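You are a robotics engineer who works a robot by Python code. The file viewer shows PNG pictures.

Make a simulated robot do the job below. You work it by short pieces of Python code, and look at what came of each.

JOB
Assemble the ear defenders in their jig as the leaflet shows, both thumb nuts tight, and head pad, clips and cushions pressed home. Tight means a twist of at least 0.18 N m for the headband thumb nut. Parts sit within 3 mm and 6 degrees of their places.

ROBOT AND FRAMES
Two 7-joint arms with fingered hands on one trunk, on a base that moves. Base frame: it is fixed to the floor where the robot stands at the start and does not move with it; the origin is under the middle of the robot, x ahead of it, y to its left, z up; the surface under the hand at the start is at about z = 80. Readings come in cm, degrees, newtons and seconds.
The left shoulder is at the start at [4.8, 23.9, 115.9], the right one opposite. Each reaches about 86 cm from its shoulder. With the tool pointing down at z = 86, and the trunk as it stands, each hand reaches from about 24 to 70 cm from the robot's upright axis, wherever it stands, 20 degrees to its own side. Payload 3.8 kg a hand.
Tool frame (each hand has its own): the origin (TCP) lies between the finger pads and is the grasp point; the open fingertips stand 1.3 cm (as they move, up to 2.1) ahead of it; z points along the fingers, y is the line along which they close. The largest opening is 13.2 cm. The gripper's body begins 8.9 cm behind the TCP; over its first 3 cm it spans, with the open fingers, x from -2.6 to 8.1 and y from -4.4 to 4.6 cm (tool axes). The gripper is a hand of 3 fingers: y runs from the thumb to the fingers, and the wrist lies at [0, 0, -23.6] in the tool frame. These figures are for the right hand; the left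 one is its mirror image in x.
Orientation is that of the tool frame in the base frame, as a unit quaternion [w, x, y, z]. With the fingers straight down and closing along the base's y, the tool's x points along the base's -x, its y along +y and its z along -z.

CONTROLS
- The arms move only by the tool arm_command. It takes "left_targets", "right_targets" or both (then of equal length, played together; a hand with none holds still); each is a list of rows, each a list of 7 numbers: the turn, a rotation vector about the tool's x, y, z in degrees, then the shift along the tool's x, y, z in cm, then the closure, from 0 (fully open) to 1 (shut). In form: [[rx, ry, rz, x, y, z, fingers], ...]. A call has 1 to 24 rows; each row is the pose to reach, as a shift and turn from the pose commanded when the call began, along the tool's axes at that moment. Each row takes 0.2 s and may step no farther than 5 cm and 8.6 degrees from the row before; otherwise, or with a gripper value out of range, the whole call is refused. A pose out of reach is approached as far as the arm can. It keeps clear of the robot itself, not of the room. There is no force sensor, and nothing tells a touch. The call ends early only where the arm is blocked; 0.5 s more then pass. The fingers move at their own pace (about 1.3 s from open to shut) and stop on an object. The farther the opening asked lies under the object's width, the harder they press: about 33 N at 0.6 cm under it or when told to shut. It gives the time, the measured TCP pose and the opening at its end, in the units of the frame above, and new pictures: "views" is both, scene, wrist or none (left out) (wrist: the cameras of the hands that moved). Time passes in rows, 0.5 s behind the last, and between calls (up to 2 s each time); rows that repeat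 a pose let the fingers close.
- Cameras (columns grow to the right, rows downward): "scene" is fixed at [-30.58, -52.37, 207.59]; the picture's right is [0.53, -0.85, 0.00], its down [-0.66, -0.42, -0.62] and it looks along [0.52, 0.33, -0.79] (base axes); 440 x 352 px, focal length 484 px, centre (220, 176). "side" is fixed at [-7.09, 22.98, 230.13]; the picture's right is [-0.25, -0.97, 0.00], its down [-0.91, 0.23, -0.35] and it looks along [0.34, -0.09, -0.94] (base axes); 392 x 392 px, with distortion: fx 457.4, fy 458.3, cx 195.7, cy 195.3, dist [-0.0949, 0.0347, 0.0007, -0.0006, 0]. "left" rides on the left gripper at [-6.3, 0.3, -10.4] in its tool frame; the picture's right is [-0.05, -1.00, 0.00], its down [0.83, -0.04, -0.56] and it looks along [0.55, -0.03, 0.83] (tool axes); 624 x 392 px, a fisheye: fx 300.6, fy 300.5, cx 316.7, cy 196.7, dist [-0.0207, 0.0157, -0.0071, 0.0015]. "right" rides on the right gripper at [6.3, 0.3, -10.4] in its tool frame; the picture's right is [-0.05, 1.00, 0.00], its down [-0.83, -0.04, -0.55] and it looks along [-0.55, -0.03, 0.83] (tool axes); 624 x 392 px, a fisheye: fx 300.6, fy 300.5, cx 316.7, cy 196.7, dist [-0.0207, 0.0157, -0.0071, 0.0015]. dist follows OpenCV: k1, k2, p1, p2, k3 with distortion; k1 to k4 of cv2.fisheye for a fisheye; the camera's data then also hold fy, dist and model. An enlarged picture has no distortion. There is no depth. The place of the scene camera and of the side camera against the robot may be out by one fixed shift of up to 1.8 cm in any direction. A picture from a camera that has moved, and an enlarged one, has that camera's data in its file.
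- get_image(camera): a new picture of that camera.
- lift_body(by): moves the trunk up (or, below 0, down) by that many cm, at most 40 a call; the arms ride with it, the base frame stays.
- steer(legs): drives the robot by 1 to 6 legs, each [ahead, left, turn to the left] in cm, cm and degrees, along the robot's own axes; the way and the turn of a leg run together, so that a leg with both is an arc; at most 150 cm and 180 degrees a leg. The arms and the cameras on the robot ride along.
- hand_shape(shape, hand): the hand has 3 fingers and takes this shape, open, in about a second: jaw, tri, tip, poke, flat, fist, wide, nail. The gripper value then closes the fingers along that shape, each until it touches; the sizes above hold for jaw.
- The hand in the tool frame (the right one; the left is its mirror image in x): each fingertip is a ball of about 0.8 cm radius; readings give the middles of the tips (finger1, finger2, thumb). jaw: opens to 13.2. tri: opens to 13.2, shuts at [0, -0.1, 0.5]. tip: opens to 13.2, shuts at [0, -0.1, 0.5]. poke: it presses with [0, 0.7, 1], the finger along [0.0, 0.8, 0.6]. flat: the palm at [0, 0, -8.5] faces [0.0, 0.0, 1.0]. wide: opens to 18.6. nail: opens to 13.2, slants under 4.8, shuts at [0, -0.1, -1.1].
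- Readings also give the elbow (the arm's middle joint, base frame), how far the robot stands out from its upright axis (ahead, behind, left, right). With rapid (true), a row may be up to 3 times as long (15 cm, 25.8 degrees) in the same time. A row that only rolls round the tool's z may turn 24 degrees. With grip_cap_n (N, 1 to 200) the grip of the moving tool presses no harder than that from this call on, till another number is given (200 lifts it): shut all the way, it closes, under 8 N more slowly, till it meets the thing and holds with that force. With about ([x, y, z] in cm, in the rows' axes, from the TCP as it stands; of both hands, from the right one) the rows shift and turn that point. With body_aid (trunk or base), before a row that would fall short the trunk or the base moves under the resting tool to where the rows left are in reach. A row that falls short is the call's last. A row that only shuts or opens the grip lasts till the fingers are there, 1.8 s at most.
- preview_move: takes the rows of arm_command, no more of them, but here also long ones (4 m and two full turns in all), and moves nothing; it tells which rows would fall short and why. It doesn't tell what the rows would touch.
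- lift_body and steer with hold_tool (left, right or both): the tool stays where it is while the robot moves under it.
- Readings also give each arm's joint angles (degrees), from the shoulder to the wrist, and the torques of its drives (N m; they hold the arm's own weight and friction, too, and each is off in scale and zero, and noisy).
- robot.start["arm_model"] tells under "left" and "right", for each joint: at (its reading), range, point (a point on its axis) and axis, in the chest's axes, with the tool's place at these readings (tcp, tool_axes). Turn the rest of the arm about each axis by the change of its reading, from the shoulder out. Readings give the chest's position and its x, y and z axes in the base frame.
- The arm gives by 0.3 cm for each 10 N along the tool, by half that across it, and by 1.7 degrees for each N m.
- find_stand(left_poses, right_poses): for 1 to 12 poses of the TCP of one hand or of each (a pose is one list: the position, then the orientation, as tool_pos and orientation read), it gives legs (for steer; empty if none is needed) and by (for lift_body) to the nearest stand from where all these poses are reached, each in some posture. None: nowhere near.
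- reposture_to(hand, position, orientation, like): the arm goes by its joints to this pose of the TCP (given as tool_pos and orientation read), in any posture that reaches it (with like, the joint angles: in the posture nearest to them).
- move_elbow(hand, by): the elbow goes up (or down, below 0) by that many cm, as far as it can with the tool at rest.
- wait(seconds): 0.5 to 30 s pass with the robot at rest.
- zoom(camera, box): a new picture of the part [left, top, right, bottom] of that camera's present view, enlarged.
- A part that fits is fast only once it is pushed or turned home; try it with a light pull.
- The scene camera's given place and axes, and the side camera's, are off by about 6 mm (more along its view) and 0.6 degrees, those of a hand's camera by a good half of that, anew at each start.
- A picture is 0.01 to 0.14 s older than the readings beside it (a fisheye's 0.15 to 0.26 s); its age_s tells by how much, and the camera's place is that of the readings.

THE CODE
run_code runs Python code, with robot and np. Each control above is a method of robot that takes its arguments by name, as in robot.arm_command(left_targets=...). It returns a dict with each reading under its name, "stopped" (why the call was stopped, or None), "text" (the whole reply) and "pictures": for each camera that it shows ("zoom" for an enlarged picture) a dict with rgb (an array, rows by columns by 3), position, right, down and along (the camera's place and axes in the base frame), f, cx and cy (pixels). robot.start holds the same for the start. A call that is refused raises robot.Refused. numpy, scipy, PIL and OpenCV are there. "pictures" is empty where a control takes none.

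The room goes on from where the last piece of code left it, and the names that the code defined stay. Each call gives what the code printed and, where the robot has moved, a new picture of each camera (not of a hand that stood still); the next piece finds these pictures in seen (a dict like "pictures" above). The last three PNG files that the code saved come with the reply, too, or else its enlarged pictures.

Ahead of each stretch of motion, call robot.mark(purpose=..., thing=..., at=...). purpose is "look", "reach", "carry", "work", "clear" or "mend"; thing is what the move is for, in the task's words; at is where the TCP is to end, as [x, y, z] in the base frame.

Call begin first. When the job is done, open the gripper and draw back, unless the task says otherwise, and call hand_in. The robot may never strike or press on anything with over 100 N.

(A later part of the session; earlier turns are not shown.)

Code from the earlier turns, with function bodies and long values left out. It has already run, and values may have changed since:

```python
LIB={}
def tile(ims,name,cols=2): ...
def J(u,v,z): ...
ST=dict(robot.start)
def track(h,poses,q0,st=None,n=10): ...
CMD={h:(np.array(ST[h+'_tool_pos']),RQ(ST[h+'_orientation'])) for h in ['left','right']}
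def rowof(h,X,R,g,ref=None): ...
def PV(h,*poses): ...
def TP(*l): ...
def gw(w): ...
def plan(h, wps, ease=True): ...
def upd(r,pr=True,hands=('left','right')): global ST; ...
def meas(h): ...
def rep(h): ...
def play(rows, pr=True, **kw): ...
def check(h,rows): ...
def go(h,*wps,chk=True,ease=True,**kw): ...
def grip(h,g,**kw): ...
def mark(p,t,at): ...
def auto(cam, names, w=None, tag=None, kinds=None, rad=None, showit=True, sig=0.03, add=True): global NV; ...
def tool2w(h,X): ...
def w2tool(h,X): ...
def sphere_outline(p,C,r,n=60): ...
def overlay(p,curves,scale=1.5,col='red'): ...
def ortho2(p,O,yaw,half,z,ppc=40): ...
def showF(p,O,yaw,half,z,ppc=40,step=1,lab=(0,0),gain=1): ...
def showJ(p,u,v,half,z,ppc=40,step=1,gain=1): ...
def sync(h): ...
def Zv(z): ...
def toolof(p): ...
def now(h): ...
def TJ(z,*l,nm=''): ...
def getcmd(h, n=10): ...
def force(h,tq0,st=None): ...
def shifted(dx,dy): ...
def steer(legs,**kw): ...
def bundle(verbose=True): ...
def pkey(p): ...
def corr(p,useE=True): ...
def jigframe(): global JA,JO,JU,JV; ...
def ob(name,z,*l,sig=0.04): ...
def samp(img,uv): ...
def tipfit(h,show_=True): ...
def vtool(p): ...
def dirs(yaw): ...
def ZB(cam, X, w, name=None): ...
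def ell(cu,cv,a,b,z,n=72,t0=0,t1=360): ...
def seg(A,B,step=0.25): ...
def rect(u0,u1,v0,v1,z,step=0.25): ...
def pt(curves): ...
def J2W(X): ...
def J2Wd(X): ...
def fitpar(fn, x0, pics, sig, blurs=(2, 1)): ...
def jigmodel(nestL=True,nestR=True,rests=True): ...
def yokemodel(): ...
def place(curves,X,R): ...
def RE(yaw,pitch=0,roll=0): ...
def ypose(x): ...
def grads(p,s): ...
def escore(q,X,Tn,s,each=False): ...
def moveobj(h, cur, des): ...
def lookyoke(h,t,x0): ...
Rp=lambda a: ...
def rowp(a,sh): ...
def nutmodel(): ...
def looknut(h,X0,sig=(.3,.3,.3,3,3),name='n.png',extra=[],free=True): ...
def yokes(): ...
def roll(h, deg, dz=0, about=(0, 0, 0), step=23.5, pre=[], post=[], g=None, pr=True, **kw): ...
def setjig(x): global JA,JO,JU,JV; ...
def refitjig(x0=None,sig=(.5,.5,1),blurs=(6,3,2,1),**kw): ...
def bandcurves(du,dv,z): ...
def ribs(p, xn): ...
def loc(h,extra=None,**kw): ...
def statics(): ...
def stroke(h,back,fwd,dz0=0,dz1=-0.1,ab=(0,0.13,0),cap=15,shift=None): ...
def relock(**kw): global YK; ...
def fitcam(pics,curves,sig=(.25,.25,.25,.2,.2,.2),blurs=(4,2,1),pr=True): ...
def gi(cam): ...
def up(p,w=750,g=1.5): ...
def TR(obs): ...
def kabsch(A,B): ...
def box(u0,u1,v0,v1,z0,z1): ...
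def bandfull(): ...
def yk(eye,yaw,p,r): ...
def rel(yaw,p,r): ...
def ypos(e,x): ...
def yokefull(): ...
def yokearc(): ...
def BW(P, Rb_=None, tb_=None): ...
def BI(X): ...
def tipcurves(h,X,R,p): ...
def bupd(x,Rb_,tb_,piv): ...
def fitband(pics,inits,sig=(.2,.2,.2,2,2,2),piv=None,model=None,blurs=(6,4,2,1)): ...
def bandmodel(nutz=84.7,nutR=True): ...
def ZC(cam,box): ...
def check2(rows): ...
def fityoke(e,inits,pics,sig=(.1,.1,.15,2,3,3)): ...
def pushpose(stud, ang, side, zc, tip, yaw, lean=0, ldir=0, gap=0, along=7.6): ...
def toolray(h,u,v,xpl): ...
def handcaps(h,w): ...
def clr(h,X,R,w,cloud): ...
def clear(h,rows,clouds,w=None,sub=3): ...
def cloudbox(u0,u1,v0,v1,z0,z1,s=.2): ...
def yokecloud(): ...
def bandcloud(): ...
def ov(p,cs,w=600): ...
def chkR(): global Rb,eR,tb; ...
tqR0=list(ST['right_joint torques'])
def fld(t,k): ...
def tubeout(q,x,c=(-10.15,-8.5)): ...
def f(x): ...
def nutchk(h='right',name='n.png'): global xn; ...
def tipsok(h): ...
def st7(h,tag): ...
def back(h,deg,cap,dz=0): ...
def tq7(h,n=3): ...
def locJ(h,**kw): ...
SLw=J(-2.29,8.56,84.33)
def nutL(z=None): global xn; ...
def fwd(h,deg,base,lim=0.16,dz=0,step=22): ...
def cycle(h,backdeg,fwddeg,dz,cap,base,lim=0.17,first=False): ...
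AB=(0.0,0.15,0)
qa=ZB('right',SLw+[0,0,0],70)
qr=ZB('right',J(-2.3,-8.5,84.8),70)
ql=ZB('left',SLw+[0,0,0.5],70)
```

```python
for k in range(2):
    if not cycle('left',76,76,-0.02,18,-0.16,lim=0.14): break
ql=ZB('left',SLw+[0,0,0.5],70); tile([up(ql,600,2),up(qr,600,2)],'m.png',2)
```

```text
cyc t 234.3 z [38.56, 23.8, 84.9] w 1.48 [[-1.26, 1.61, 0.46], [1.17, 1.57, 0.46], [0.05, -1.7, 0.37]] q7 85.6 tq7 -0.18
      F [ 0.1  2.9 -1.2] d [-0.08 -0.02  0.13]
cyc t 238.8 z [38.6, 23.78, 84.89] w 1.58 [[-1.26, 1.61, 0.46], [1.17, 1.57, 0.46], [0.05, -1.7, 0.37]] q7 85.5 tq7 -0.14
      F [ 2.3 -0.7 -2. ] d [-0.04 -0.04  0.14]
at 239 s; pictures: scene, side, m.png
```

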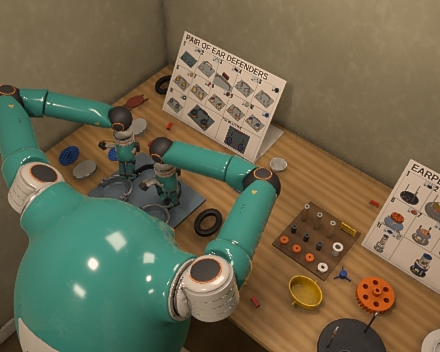

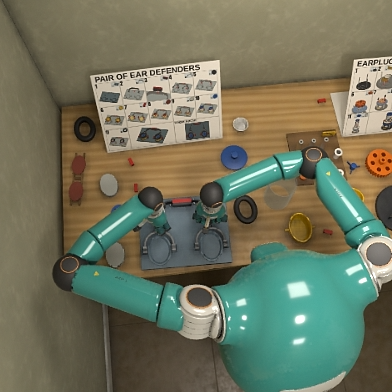

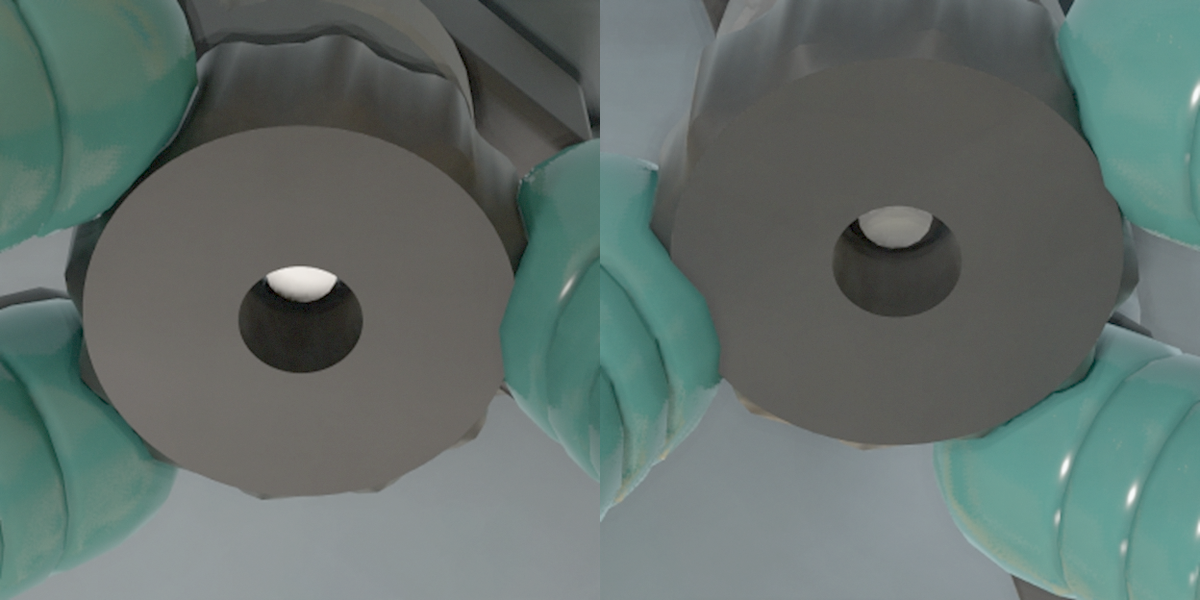

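```python
ok=back('left',76,24,dz=-0.1)
for k in range(2):
    if ok: ok=fwd('left',38,-0.16,lim=0.14,step=13)
ql=ZB('left',SLw+[0,0,0.5],70); tile([up(ql,600,2),up(qr,600,2)],'m.png',2)
```

```text
grip t 242.3 z [38.46, 23.87, 84.7] w 1.71 [[-1.14, 1.66, 0.54], [1.21, 1.58, 0.42], [-0.07, -1.53, 0.31]] q7 161.2 tq7 -0.15
 turn t 243.5 z [38.7, 23.87, 84.85] w 1.73 [[-1.14, 1.66, 0.54], [1.21, 1.58, 0.42], [-0.07, -1.53, 0.31]] q7 123.3 tq7 -0.18
      F [ 1.2  0.7 -0. ] d [ 0.132 -0.014  0.202]
 turn t 244.4 z [38.61, 23.81, 84.77] w 1.73 [[-1.14, 1.66, 0.54], [1.21, 1.58, 0.42], [-0.07, -1.53, 0.31]] q7 85.3 tq7 -0.21
      F [ 2.5 -1.9 -0.8] d [-0.027 -0.005  0.122]
at 244 s; pictures: scene, side, m.png
```

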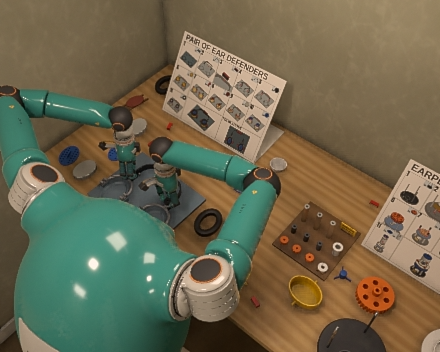

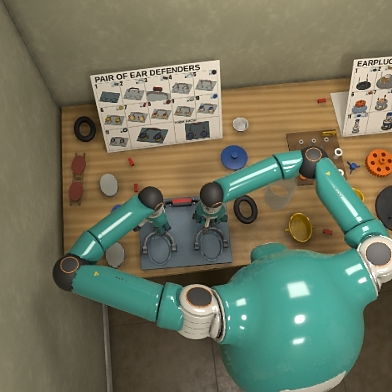

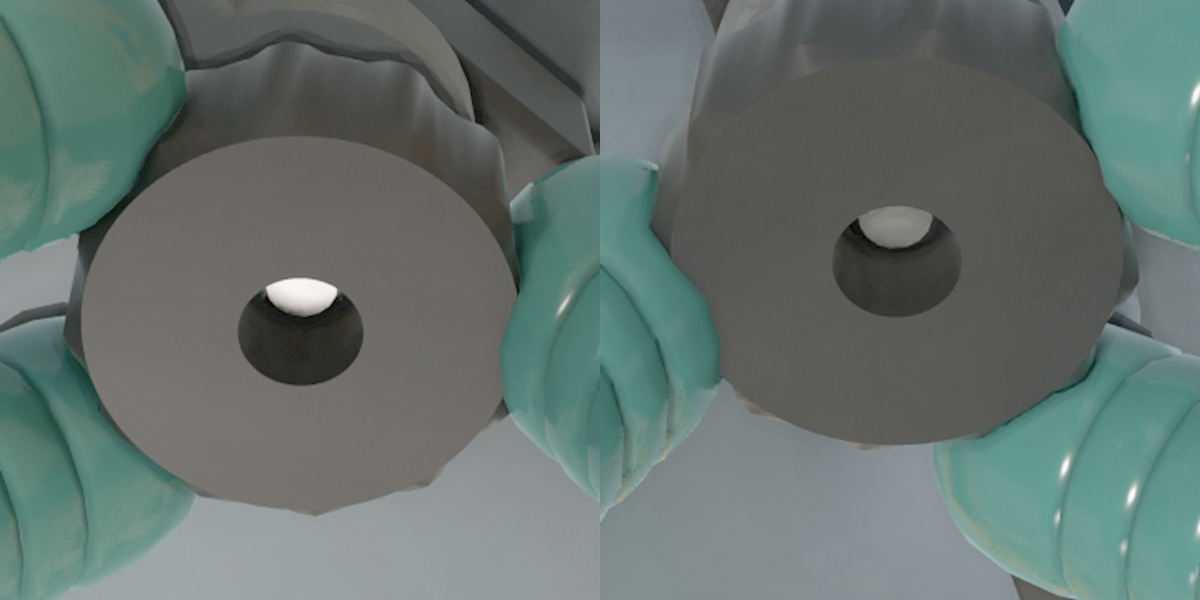

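```python
ok=back('left',76,24)
for k in range(2):
    if ok: ok=fwd('left',38,-0.16,lim=0.14,step=13)
ql=ZB('left',SLw+[0,0,0.5],70); tile([up(ql,600,2),up(qr,600,2)],'m.png',2)
```

```text
grip t 248.1 z [38.6, 23.75, 84.61] w 1.89 [[-1.11, 1.63, 0.55], [1.21, 1.58, 0.42], [0.02, -1.72, 0.21]] q7 161.3 tq7 -0.15
 turn t 249.2 z [38.5, 23.93, 84.63] w 1.87 [[-1.11, 1.63, 0.55], [1.21, 1.58, 0.42], [0.02, -1.72, 0.21]] q7 123.2 tq7 -0.2
      F [ 2.9 -0.8  0.4] d [-0.068  0.046 -0.018]
 turn t 250.3 z [38.59, 23.74, 84.61] w 1.88 [[-1.11, 1.63, 0.55], [1.21, 1.58, 0.42], [0.02, -1.72, 0.21]] q7 85.1 tq7 -0.26
      F [ 2.4 -2.2 -0.5] d [-0.047 -0.075 -0.038]
at 250 s; pictures: scene, side, m.png
```

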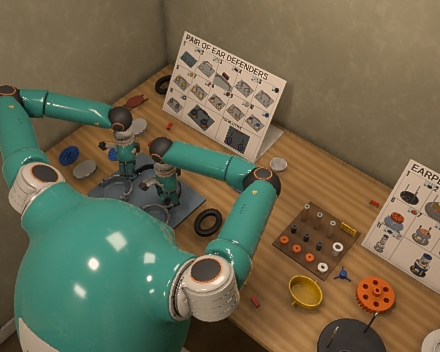

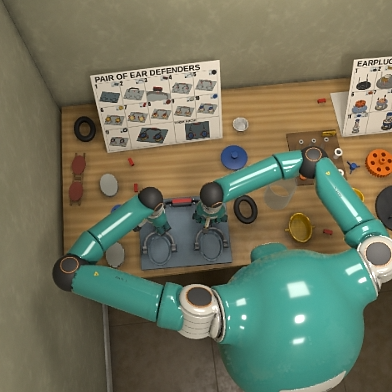

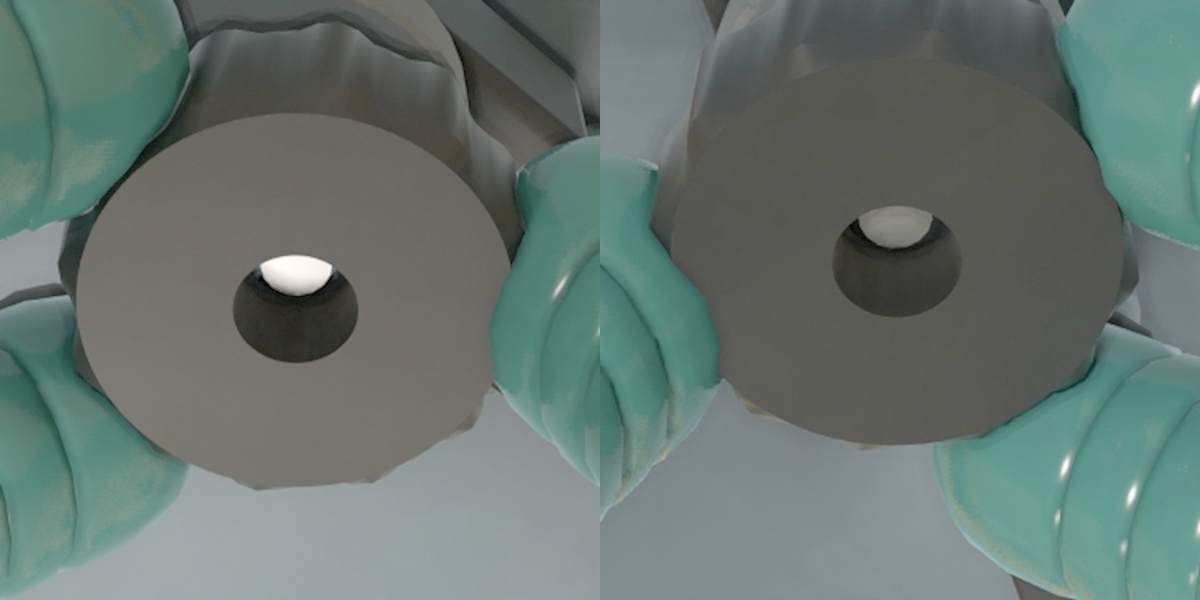

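```python
ok=back('left',76,26); pa=ZB('left',SLw+[0,0,0.5],70)
for k in range(4):
    if ok: ok=fwd('left',19,-0.16,lim=0.33,step=10)
tq7('left',2)
ql=ZB('left',SLw+[0,0,0.5],70); tile([up(pa,600,2),up(ql,600,2)],'m.png',2)
```

```text
grip t 253.9 z [38.48, 23.92, 84.4] w 1.95 [[-1.13, 1.58, 0.35], [1.21, 1.58, 0.42], [0.02, -1.72, 0.21]] q7 161.3 tq7 -0.18
 turn t 254.7 z [38.53, 23.87, 84.66] w 1.95 [[-1.13, 1.58, 0.35], [1.21, 1.58, 0.42], [0.02, -1.72, 0.21]] q7 142.3 tq7 -0.29
      F [ 0.7 -0.6 -3.3] d [ 0.01  -0.028  0.012]
 turn t 255.6 z [38.45, 23.81, 84.63] w 1.95 [[-1.13, 1.58, 0.35], [1.21, 1.58, 0.42], [0.02, -1.72, 0.21]] q7 123.3 tq7 -0.3
      F [ 0.   0.3 -0.5] d [-0.118 -0.074 -0.018]
 turn t 256.3 z [38.5, 23.78, 84.63] w 1.95 [[-1.13, 1.58, 0.35], [1.21, 1.58, 0.42], [0.02, -1.72, 0.21]] q7 104.5 tq7 -0.34
      F [0.2 0.2 0.1] d [-0.108 -0.076 -0.018]
 turn t 257.2 z [38.63, 23.79, 84.67] w 1.97 [[-1.13, 1.58, 0.35], [1.2, 1.45, 0.41], [0.02, -1.72, 0.21]] q7 85.4 tq7 -0.35
      F [ 2.4 -2.7 -3.2] d [-0.007 -0.025  0.022]
tq7 [-0.29 -0.31] mean [ 9.255  7.5    5.62   0.76   0.145  0.6   -0.3  ]
at 258 s; pictures: scene, side, m.png
```

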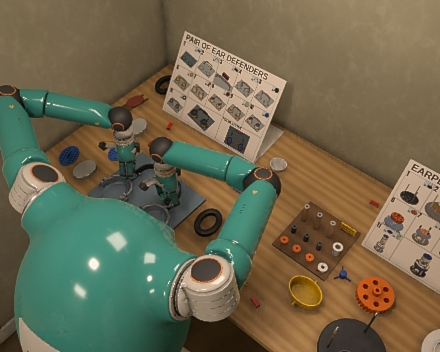

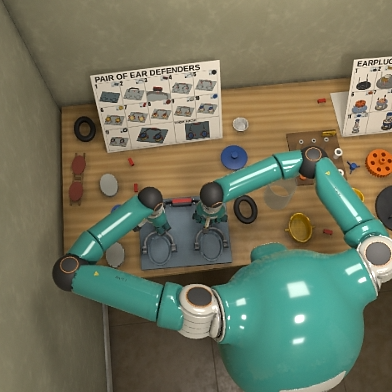

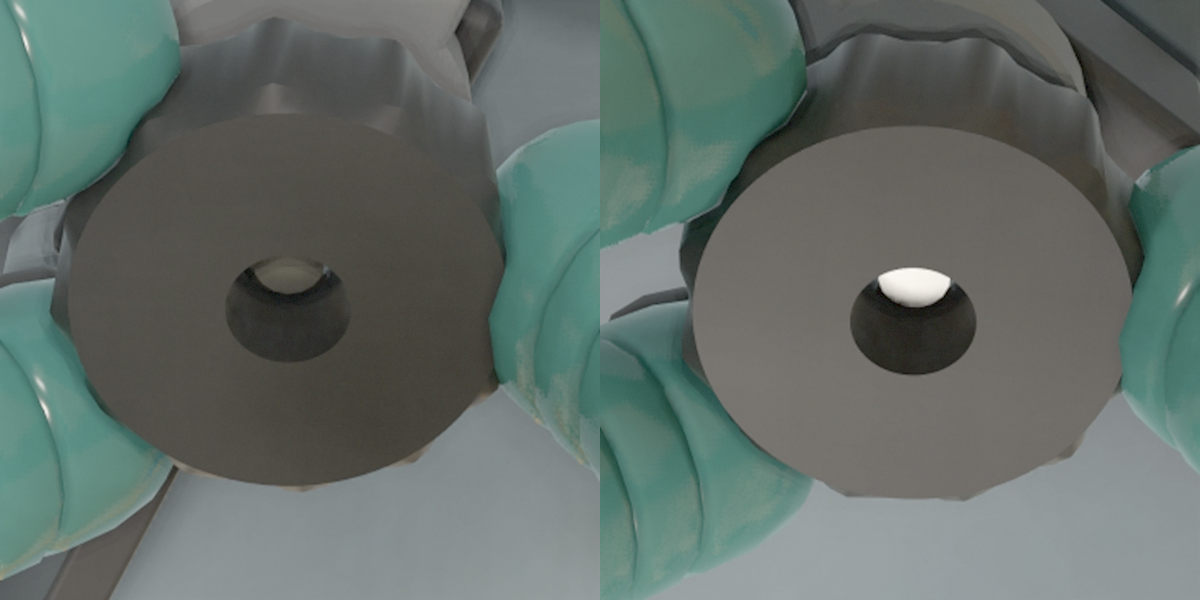

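```python
ok=back('left',70,26); pa=ZB('left',SLw+[0,0,0.5],70)
for k in range(4):
    if ok: ok=fwd('left',15,-0.16,lim=0.31,step=7.5)
tq7('left',2)
ql=ZB('left',SLw+[0,0,0.5],70); tile([up(pa,600,2),up(ql,600,2)],'m.png',2)
```

```text
grip t 261.7 z [38.44, 23.79, 84.81] w 1.95 [[-1.28, 1.66, 0.57], [1.22, 1.5, 0.53], [0.02, -1.84, 0.31]] q7 155.3 tq7 -0.18
 turn t 262.6 z [38.7, 23.79, 84.8] w 1.86 [[-1.28, 1.66, 0.57], [1.15, 1.38, 0.41], [0.05, -1.68, 0.28]] q7 140.6 tq7 -0.25
      F [ 3.6 -0.2 -1.9] d [ 0.175 -0.108  0.152]
 turn t 263.5 z [38.66, 23.79, 84.81] w 1.86 [[-1.21, 1.71, 0.43], [1.15, 1.38, 0.41], [0.05, -1.68, 0.28]] q7 125.7 tq7 -0.42
      F [ 4.1 -1.3  0.2] d [ 0.097 -0.096  0.162]
 turn t 264.4 z [38.56, 23.69, 84.87] w 1.78 [[-1.21, 1.71, 0.43], [1.15, 1.38, 0.41], [0.05, -1.68, 0.28]] q7 110.5 tq7 -0.41
      F [ 4.6 -2.9  0.6] d [-0.036 -0.176  0.222]
 turn t 265.2 z [38.72, 23.66, 84.84] w 1.78 [[-1.21, 1.71, 0.43], [1.23, 1.22, 0.39], [0.05, -1.68, 0.28]] q7 95.5 tq7 -0.48
      F [ 3.8 -5.  -1. ] d [ 0.097 -0.178  0.192]
tq7 [-0.43 -0.45] mean [ 8.535  8.83   4.75   0.645  0.005  1.35  -0.44 ]
at 266 s; pictures: scene, left, side, m.png
```

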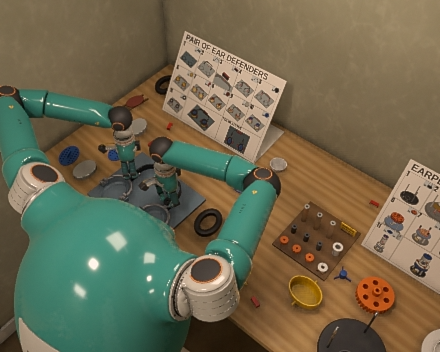

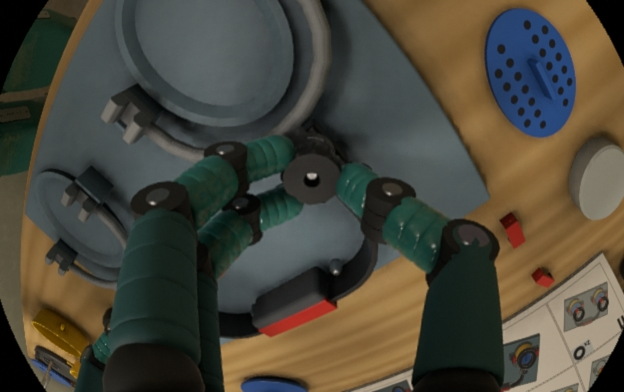

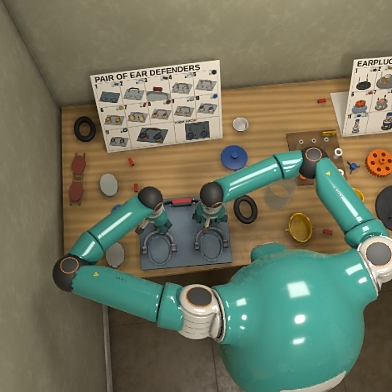

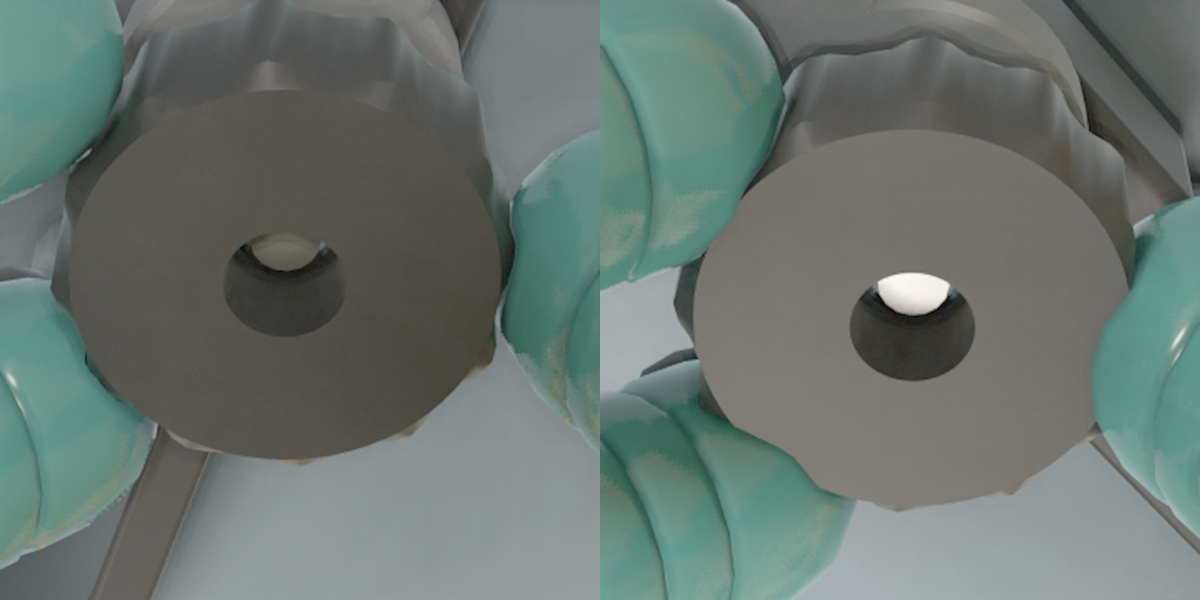

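```python
ok=back('left',58,30,dz=-0.05); pa=ZB('left',SLw+[0,0,0.5],70); b0=ST['left_joint torques'][6]
if ok: fwd('left',14,-0.16,lim=0.31,step=7); fwd('left',12,-0.16,lim=0.31,step=6)
tq7('left',2)
ql=ZB('left',SLw+[0,0,0.5],70); tile([up(pa,600,2),up(ql,600,2)],'m.png',2)
```

```text
grip t 269.3 z [38.37, 23.83, 84.82] w 1.59 [[-1.2, 1.46, 0.47], [1.13, 1.51, 0.54], [0.03, -1.76, 0.43]] q7 153.4 tq7 -0.19
 turn t 270.1 z [38.41, 23.86, 84.79] w 1.63 [[-1.2, 1.36, 0.44], [1.13, 1.51, 0.54], [0.02, -1.66, 0.28]] q7 139.7 tq7 -0.48
      F [0.2 0.  0.9] d [-0.118 -0.037  0.192]
 turn t 271.0 z [38.42, 23.83, 84.79] w 1.63 [[-1.2, 1.36, 0.44], [1.13, 1.51, 0.54], [0.02, -1.66, 0.28]] q7 127.8 tq7 -0.5
      F [ 0.7 -0.2 -0.4] d [-0.138 -0.059  0.192]
tq7 [-0.48 -0.5 ] mean [ 9.885  6.51   6.285  1.03   0.08  -0.045 -0.49 ]
at 272 s; pictures: scene, left, side, m.png
```

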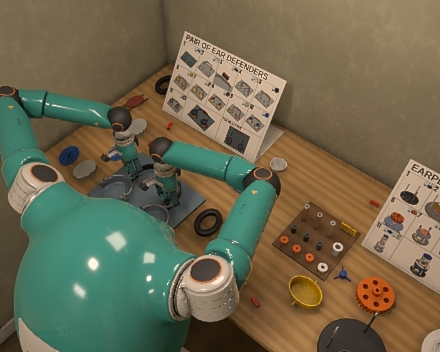

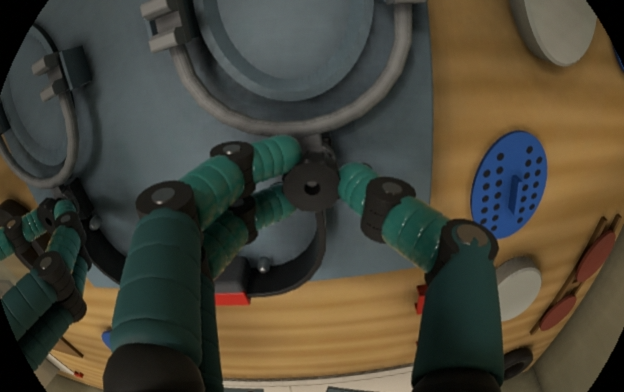

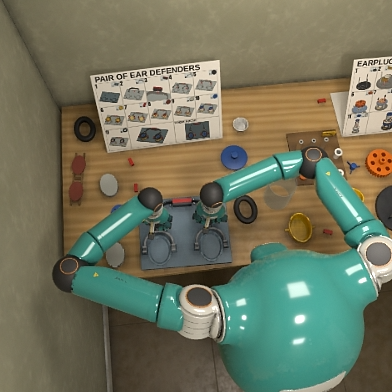

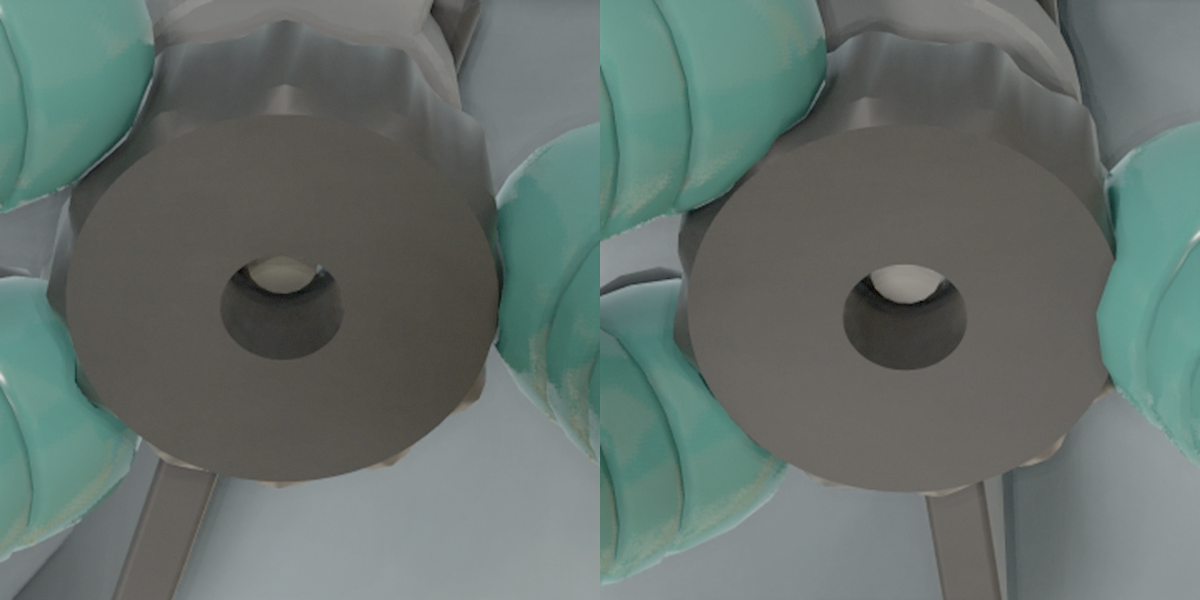

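```python
roll('left',-6,-0.05,AB,pr=False); st7('left','ease')
AB=(0.05,0.15,0); mark('work','right thumb nut',J(-2.3,-8.5,84.75))
ok=back('right',46,30,dz=0.12); pa=ZB('right',J(-2.3,-8.5,84.8),70); tqR1=list(ST['right_joint torques'])
def fwdR(deg,lim):
    roll('right',deg,0,AB,step=7,pr=False); st7('right',' turn'); print('      F',np.round(force('right',tqR0)[:3],1)); return tipsok('right') and ST['right_joint torques'][6]+0.065<lim
if ok: ok=fwdR(14,0.33)
if ok: ok=fwdR(12,0.33)
tq7('right',2)
qr2=ZB('right',J(-2.3,-8.5,84.8),70); tile([up(pa,600,2),up(qr2,600,2)],'m.png',2)
```

```text
ease t 272.5 z [38.38, 23.73, 84.72] w 1.63 [[-1.2, 1.36, 0.44], [1.13, 1.51, 0.54], [0.02, -1.66, 0.28]] q7 133.6 tq7 -0.22
grip t 275.9 z [35.71, 6.69, 84.73] w 1.7 [[1.2, 1.96, 0.53], [-1.19, 1.27, 0.4], [-0.01, -1.46, 0.27]] q7 -12.3 tq7 -0.07
tq7 [-0.05 -0.06] mean [16.245  2.47   5.86   2.115  0.345  0.415 -0.055]
at 277 s; pictures: scene, right, left, side, m.png
```

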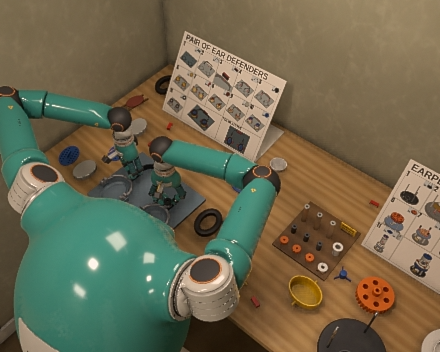

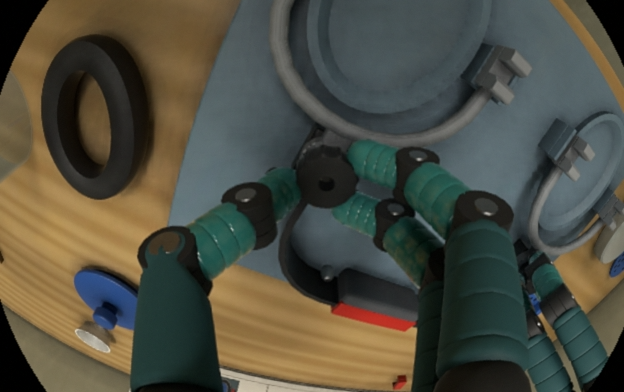

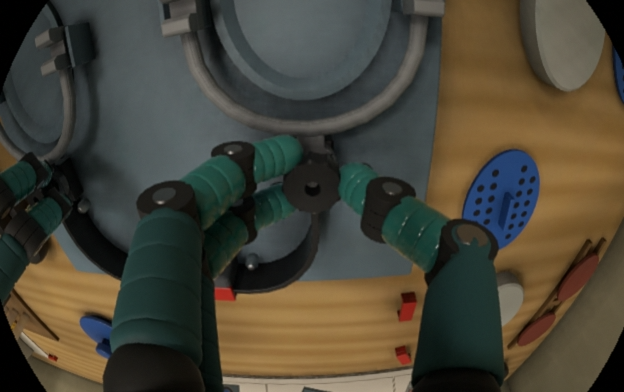

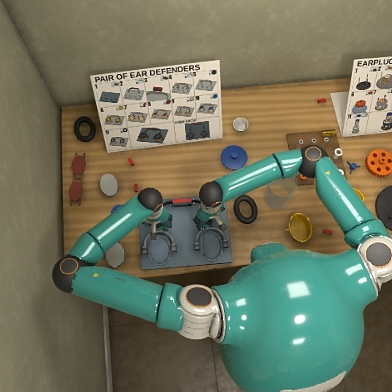

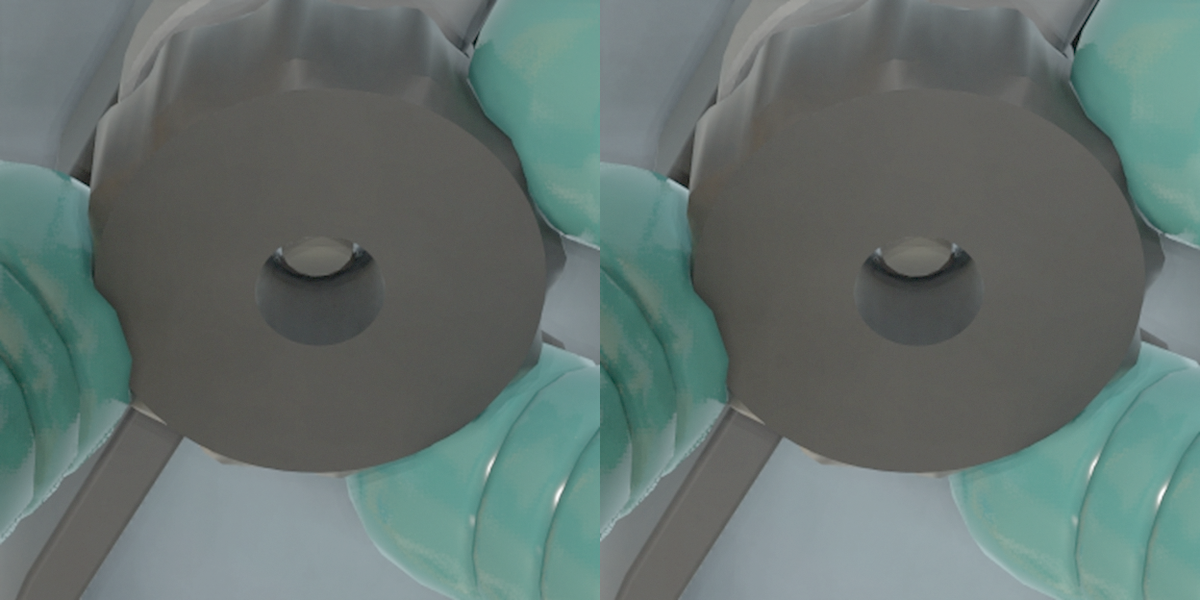

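```python
X0,R0=CMD['right']; X1=X0+R0.apply([0.25,0.17,-0.03])
play({'right':[(X0,R0,gw(3.1)),(X1,R0,gw(3.1)),(X1,R0,1.0)]},grip_cap_n=30,pr=False); st7('right','grip')
ok=tipsok('right'); pa=ZB('right',J(-2.3,-8.5,84.8),70); AB=(0.03,0.15,0)
if ok: ok=fwdR(14,0.33)
if ok: ok=fwdR(12,0.33)
tq7('right',1)
qr2=ZB('right',J(-2.3,-8.5,84.8),70); tile([up(pa,600,2),up(qr2,600,2)],'m.png',2)
```

```text
grip t 279.2 z [35.29, 6.83, 84.74] w 1.69 [[1.2, 1.62, 0.43], [-1.22, 1.59, 0.48], [0.03, -1.7, 0.38]] q7 -11.6 tq7 -0.02
 turn t 280.1 z [35.42, 6.95, 84.78] w 1.68 [[1.2, 1.62, 0.43], [-1.21, 1.51, 0.38], [-0.05, -1.59, 0.41]] q7 2.3 tq7 0.18
      F [ 1.8 -3.   0.6]
 turn t 280.9 z [35.37, 6.93, 84.77] w 1.68 [[1.2, 1.62, 0.43], [-1.21, 1.51, 0.38], [-0.05, -1.59, 0.41]] q7 13.8 tq7 0.29
      F [ 1.7 -2.1  0.9]
tq7 [0.14] mean [15.7   2.3   5.49  1.68  0.25  0.66  0.14]
at 281 s; pictures: scene, right, side, m.png
```

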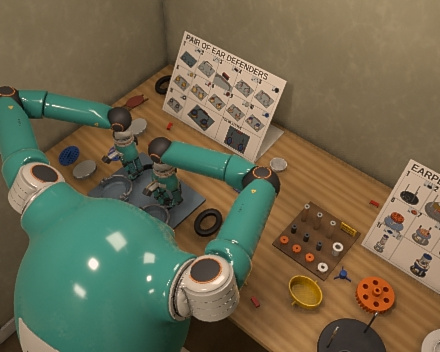

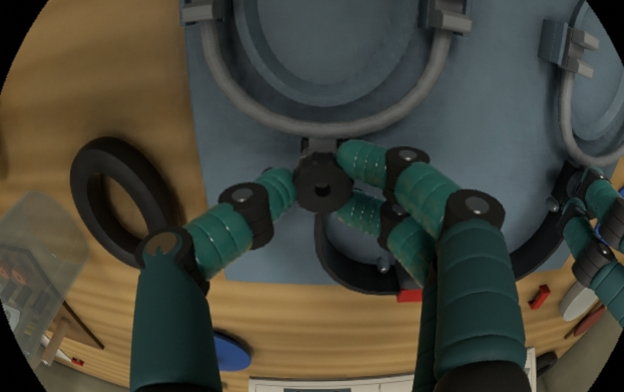

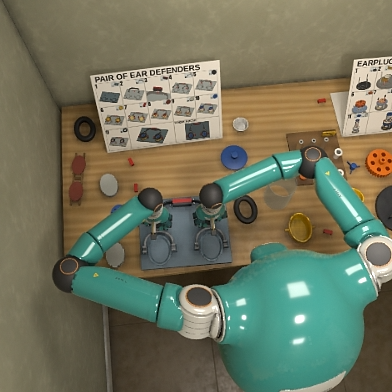

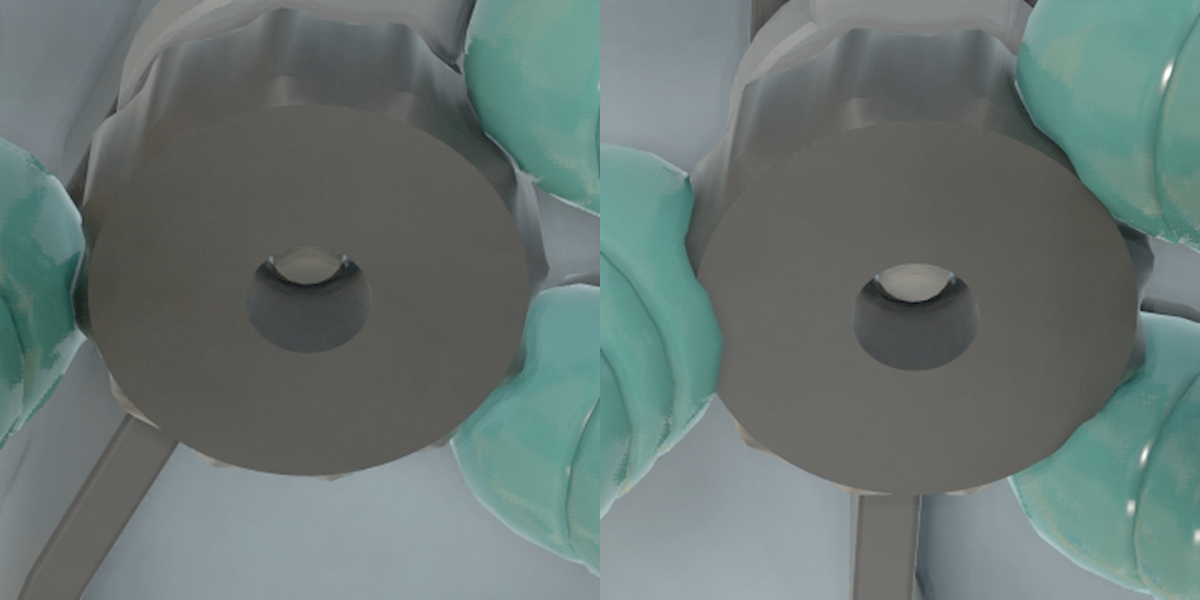

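```python
fwdR(14,0.33); tq7('right',3)
qr3=ZB('right',J(-2.3,-8.5,84.8),70); tile([up(qr2,600,2),up(qr3,600,2)],'m.png',2)
```

```text
turn t 282.2 z [35.24, 6.66, 84.81] w 1.68 [[1.2, 1.62, 0.43], [-1.21, 1.51, 0.38], [-0.05, -1.59, 0.41]] q7 27.6 tq7 0.25
      F [-0.  -3.7  0.3]
tq7 [0.26 0.22 0.25] mean [16.383  2.76   5.65   1.277 -0.103  0.86   0.243]
at 284 s; pictures: scene, right, side, m.png
```

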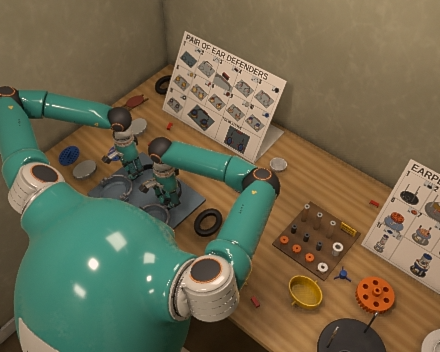

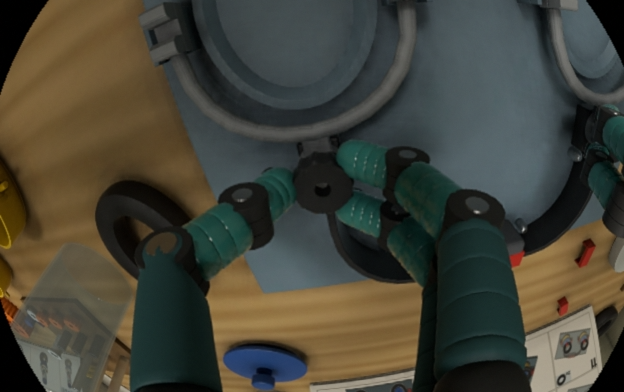

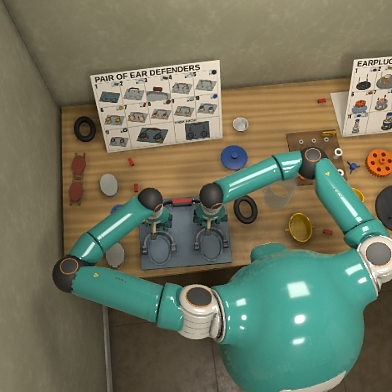

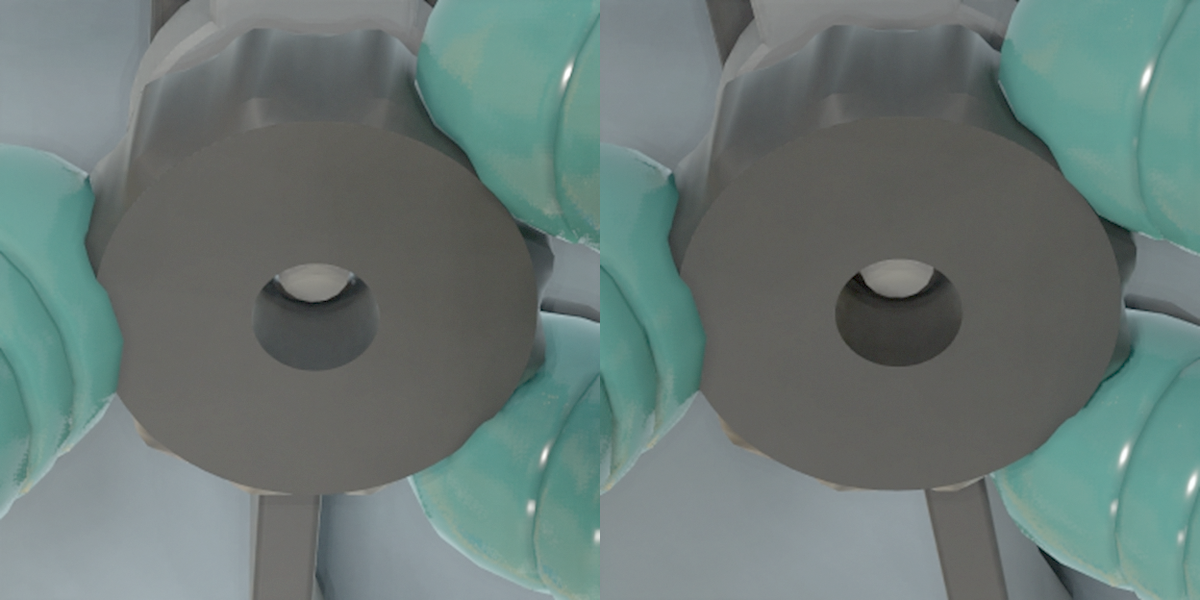

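```python
cA=np.array([25.8,-22.5,82]); cB=np.array([31.7,-42.2,82])
qa1=ZB('scene',cA,55,'cA_sc'); qa2=ZB('side',cA,50,'cA_si'); qb1=ZB('scene',cB,55,'cB_sc'); qb2=ZB('side',cB,50,'cB_si'); qr=ZC('right',[0,130,110,340]); ql=ZB('scene',[45,-20,82],200)
tile([up(p,600,1.1) for p in (qa1,qa2,qr,qb1,qb2,ql)],'m.png',3)
l1=ZC('side',[88,60,160,132]); l2=ZC('side',[150,60,225,135]); l3=ZC('side',[95,100,170,155]); l4=ZC('side',[150,95,225,150])
tile([up(p,800,1) for p in (l1,l2,l3,l4)],'n.png',2); print([k for k in LIB])
```

```text
['side_pins', 'scene_pins', 'right_pins', 'left_pins', 'side_g1', 'scene_g1', 'right_g1', 'left_g1', 'side_g2', 'scene_g2', 'right_g2', 'left_g2', 'side_n1', 'scene_n1', 'right_n1', 'side_n2', 'scene_n2', 'right_n2', 'side_o1', 'scene_o1', 'right_o1', 'side_hb', 'right_hb', 'side_pad', 'scene_pad', 'right_pad', 'left_pad', 'side_nestL', 'scene_nestL', 'right_nestL', 'left_nestL', 'side_nestR', 'scene_nestR', 'right_nestR', 'left_nestR', 'side_yokeA', 'scene_yokeA', 'right_yokeA', 'side_yokeB', 'scene_yokeB', 'right_yokeB', 'side_cupA', 'scene_cupA', 'right_cupA', 'side_cupB', 'scene_cupB', 'right_cupB', 'side_disc', 'scene_disc', 'right_disc', 'side_foamA', 'scene_foamA', 'left_foamA', 'side_cushA', 'right_cushA', 'scene_cushA', 'l1_wide', 'left_v1', 'left_v2', 'left_v3', 'left_v4', 'l1_tips', 'l2', 'l2w', 'r2', 's2', 'left_v5', 'left_v6', 'left_v7', 'l3w', 'r3', 's3', 'c3', 'side_h3L', 'scene_h3L', 'right_h3L', 'side_h3R', 'scene_h3R', 'right_h3R', 'l3z', 'side_h4L', 'scene_h4L', 'right_h4L', 'side_h4R', 'scene_h4R', 'right_h4R', 'l5', 'l5b', 'l6', 'l7', 'side_p8', 'scene_p8', 'right_p8', 'left_p8', 'side_h5L', 'scene_h5L', 'right_h5L', 'side_h5R', 'scene_h5R', 'right_h5R', 'l8b', 'side_p9', 'scene_p9', 'right_p9', 'left_p9', 'side_h6L', 'side_h6R',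 'side_p10', 'scene_p10', 'right_p10', 'left_p10', 'sc_a', 'l_a', 'sc_b', 'l_b', 'right_v8', 'right_v9', 'right_v10', 'left_v11', 'left_v12', 'side_v13', 'side_y2A', 'scene_y2A', 'right_y2A', 'side_y2B', 'scene_y2B', 'right_y2B', 'r_tube', 's_tube', 'l_tube', 'r_yB', 'r_yB2', 'r_yB3', 'r_hold', 'l_yA', 'r_look', 's_look', 'left_v14', 'left_v15', 'right_v16', 'right_v17', 'l_n2', 'l_yA2', 'r_hold2', 'sc_hold', 's_hold', 'scene_v18', 'l_yA3', 'r_hold3', 'r_hold4', 'r_b1', 'r_b1w', 'r_b1l', 'l_c1', 'l_c2', 'l_c3', 'l_sL', 'l_sR', 's_sL', 'c_sL', 'r_b2', 'r_b2w', 'r_b2l', 'r_b2z', 'l_A4', 'l_A5', 'l_A5b', 'l_A5c', 'l_A6', 'l_d1', 'l_d2', 'l_d3', 's_d', 'r_e1', 'r_e2', 'r_e3', 'side_stL', 'scene_stL', 'left_stL', 'right_stL', 'side_stR', 'scene_stR', 'right_stR', 'l_nut', 'r_f1', 'r_f2', 'r_f3', 's_g1', 'c_g1', 'r_g1', 'l_g1', 'm1', 'm2', 'm3', 'm4', 'm5', 'cA_sc', 'cA_si', 'cB_sc', 'cB_si']
at 284 s; pictures: m.png, n.png
```

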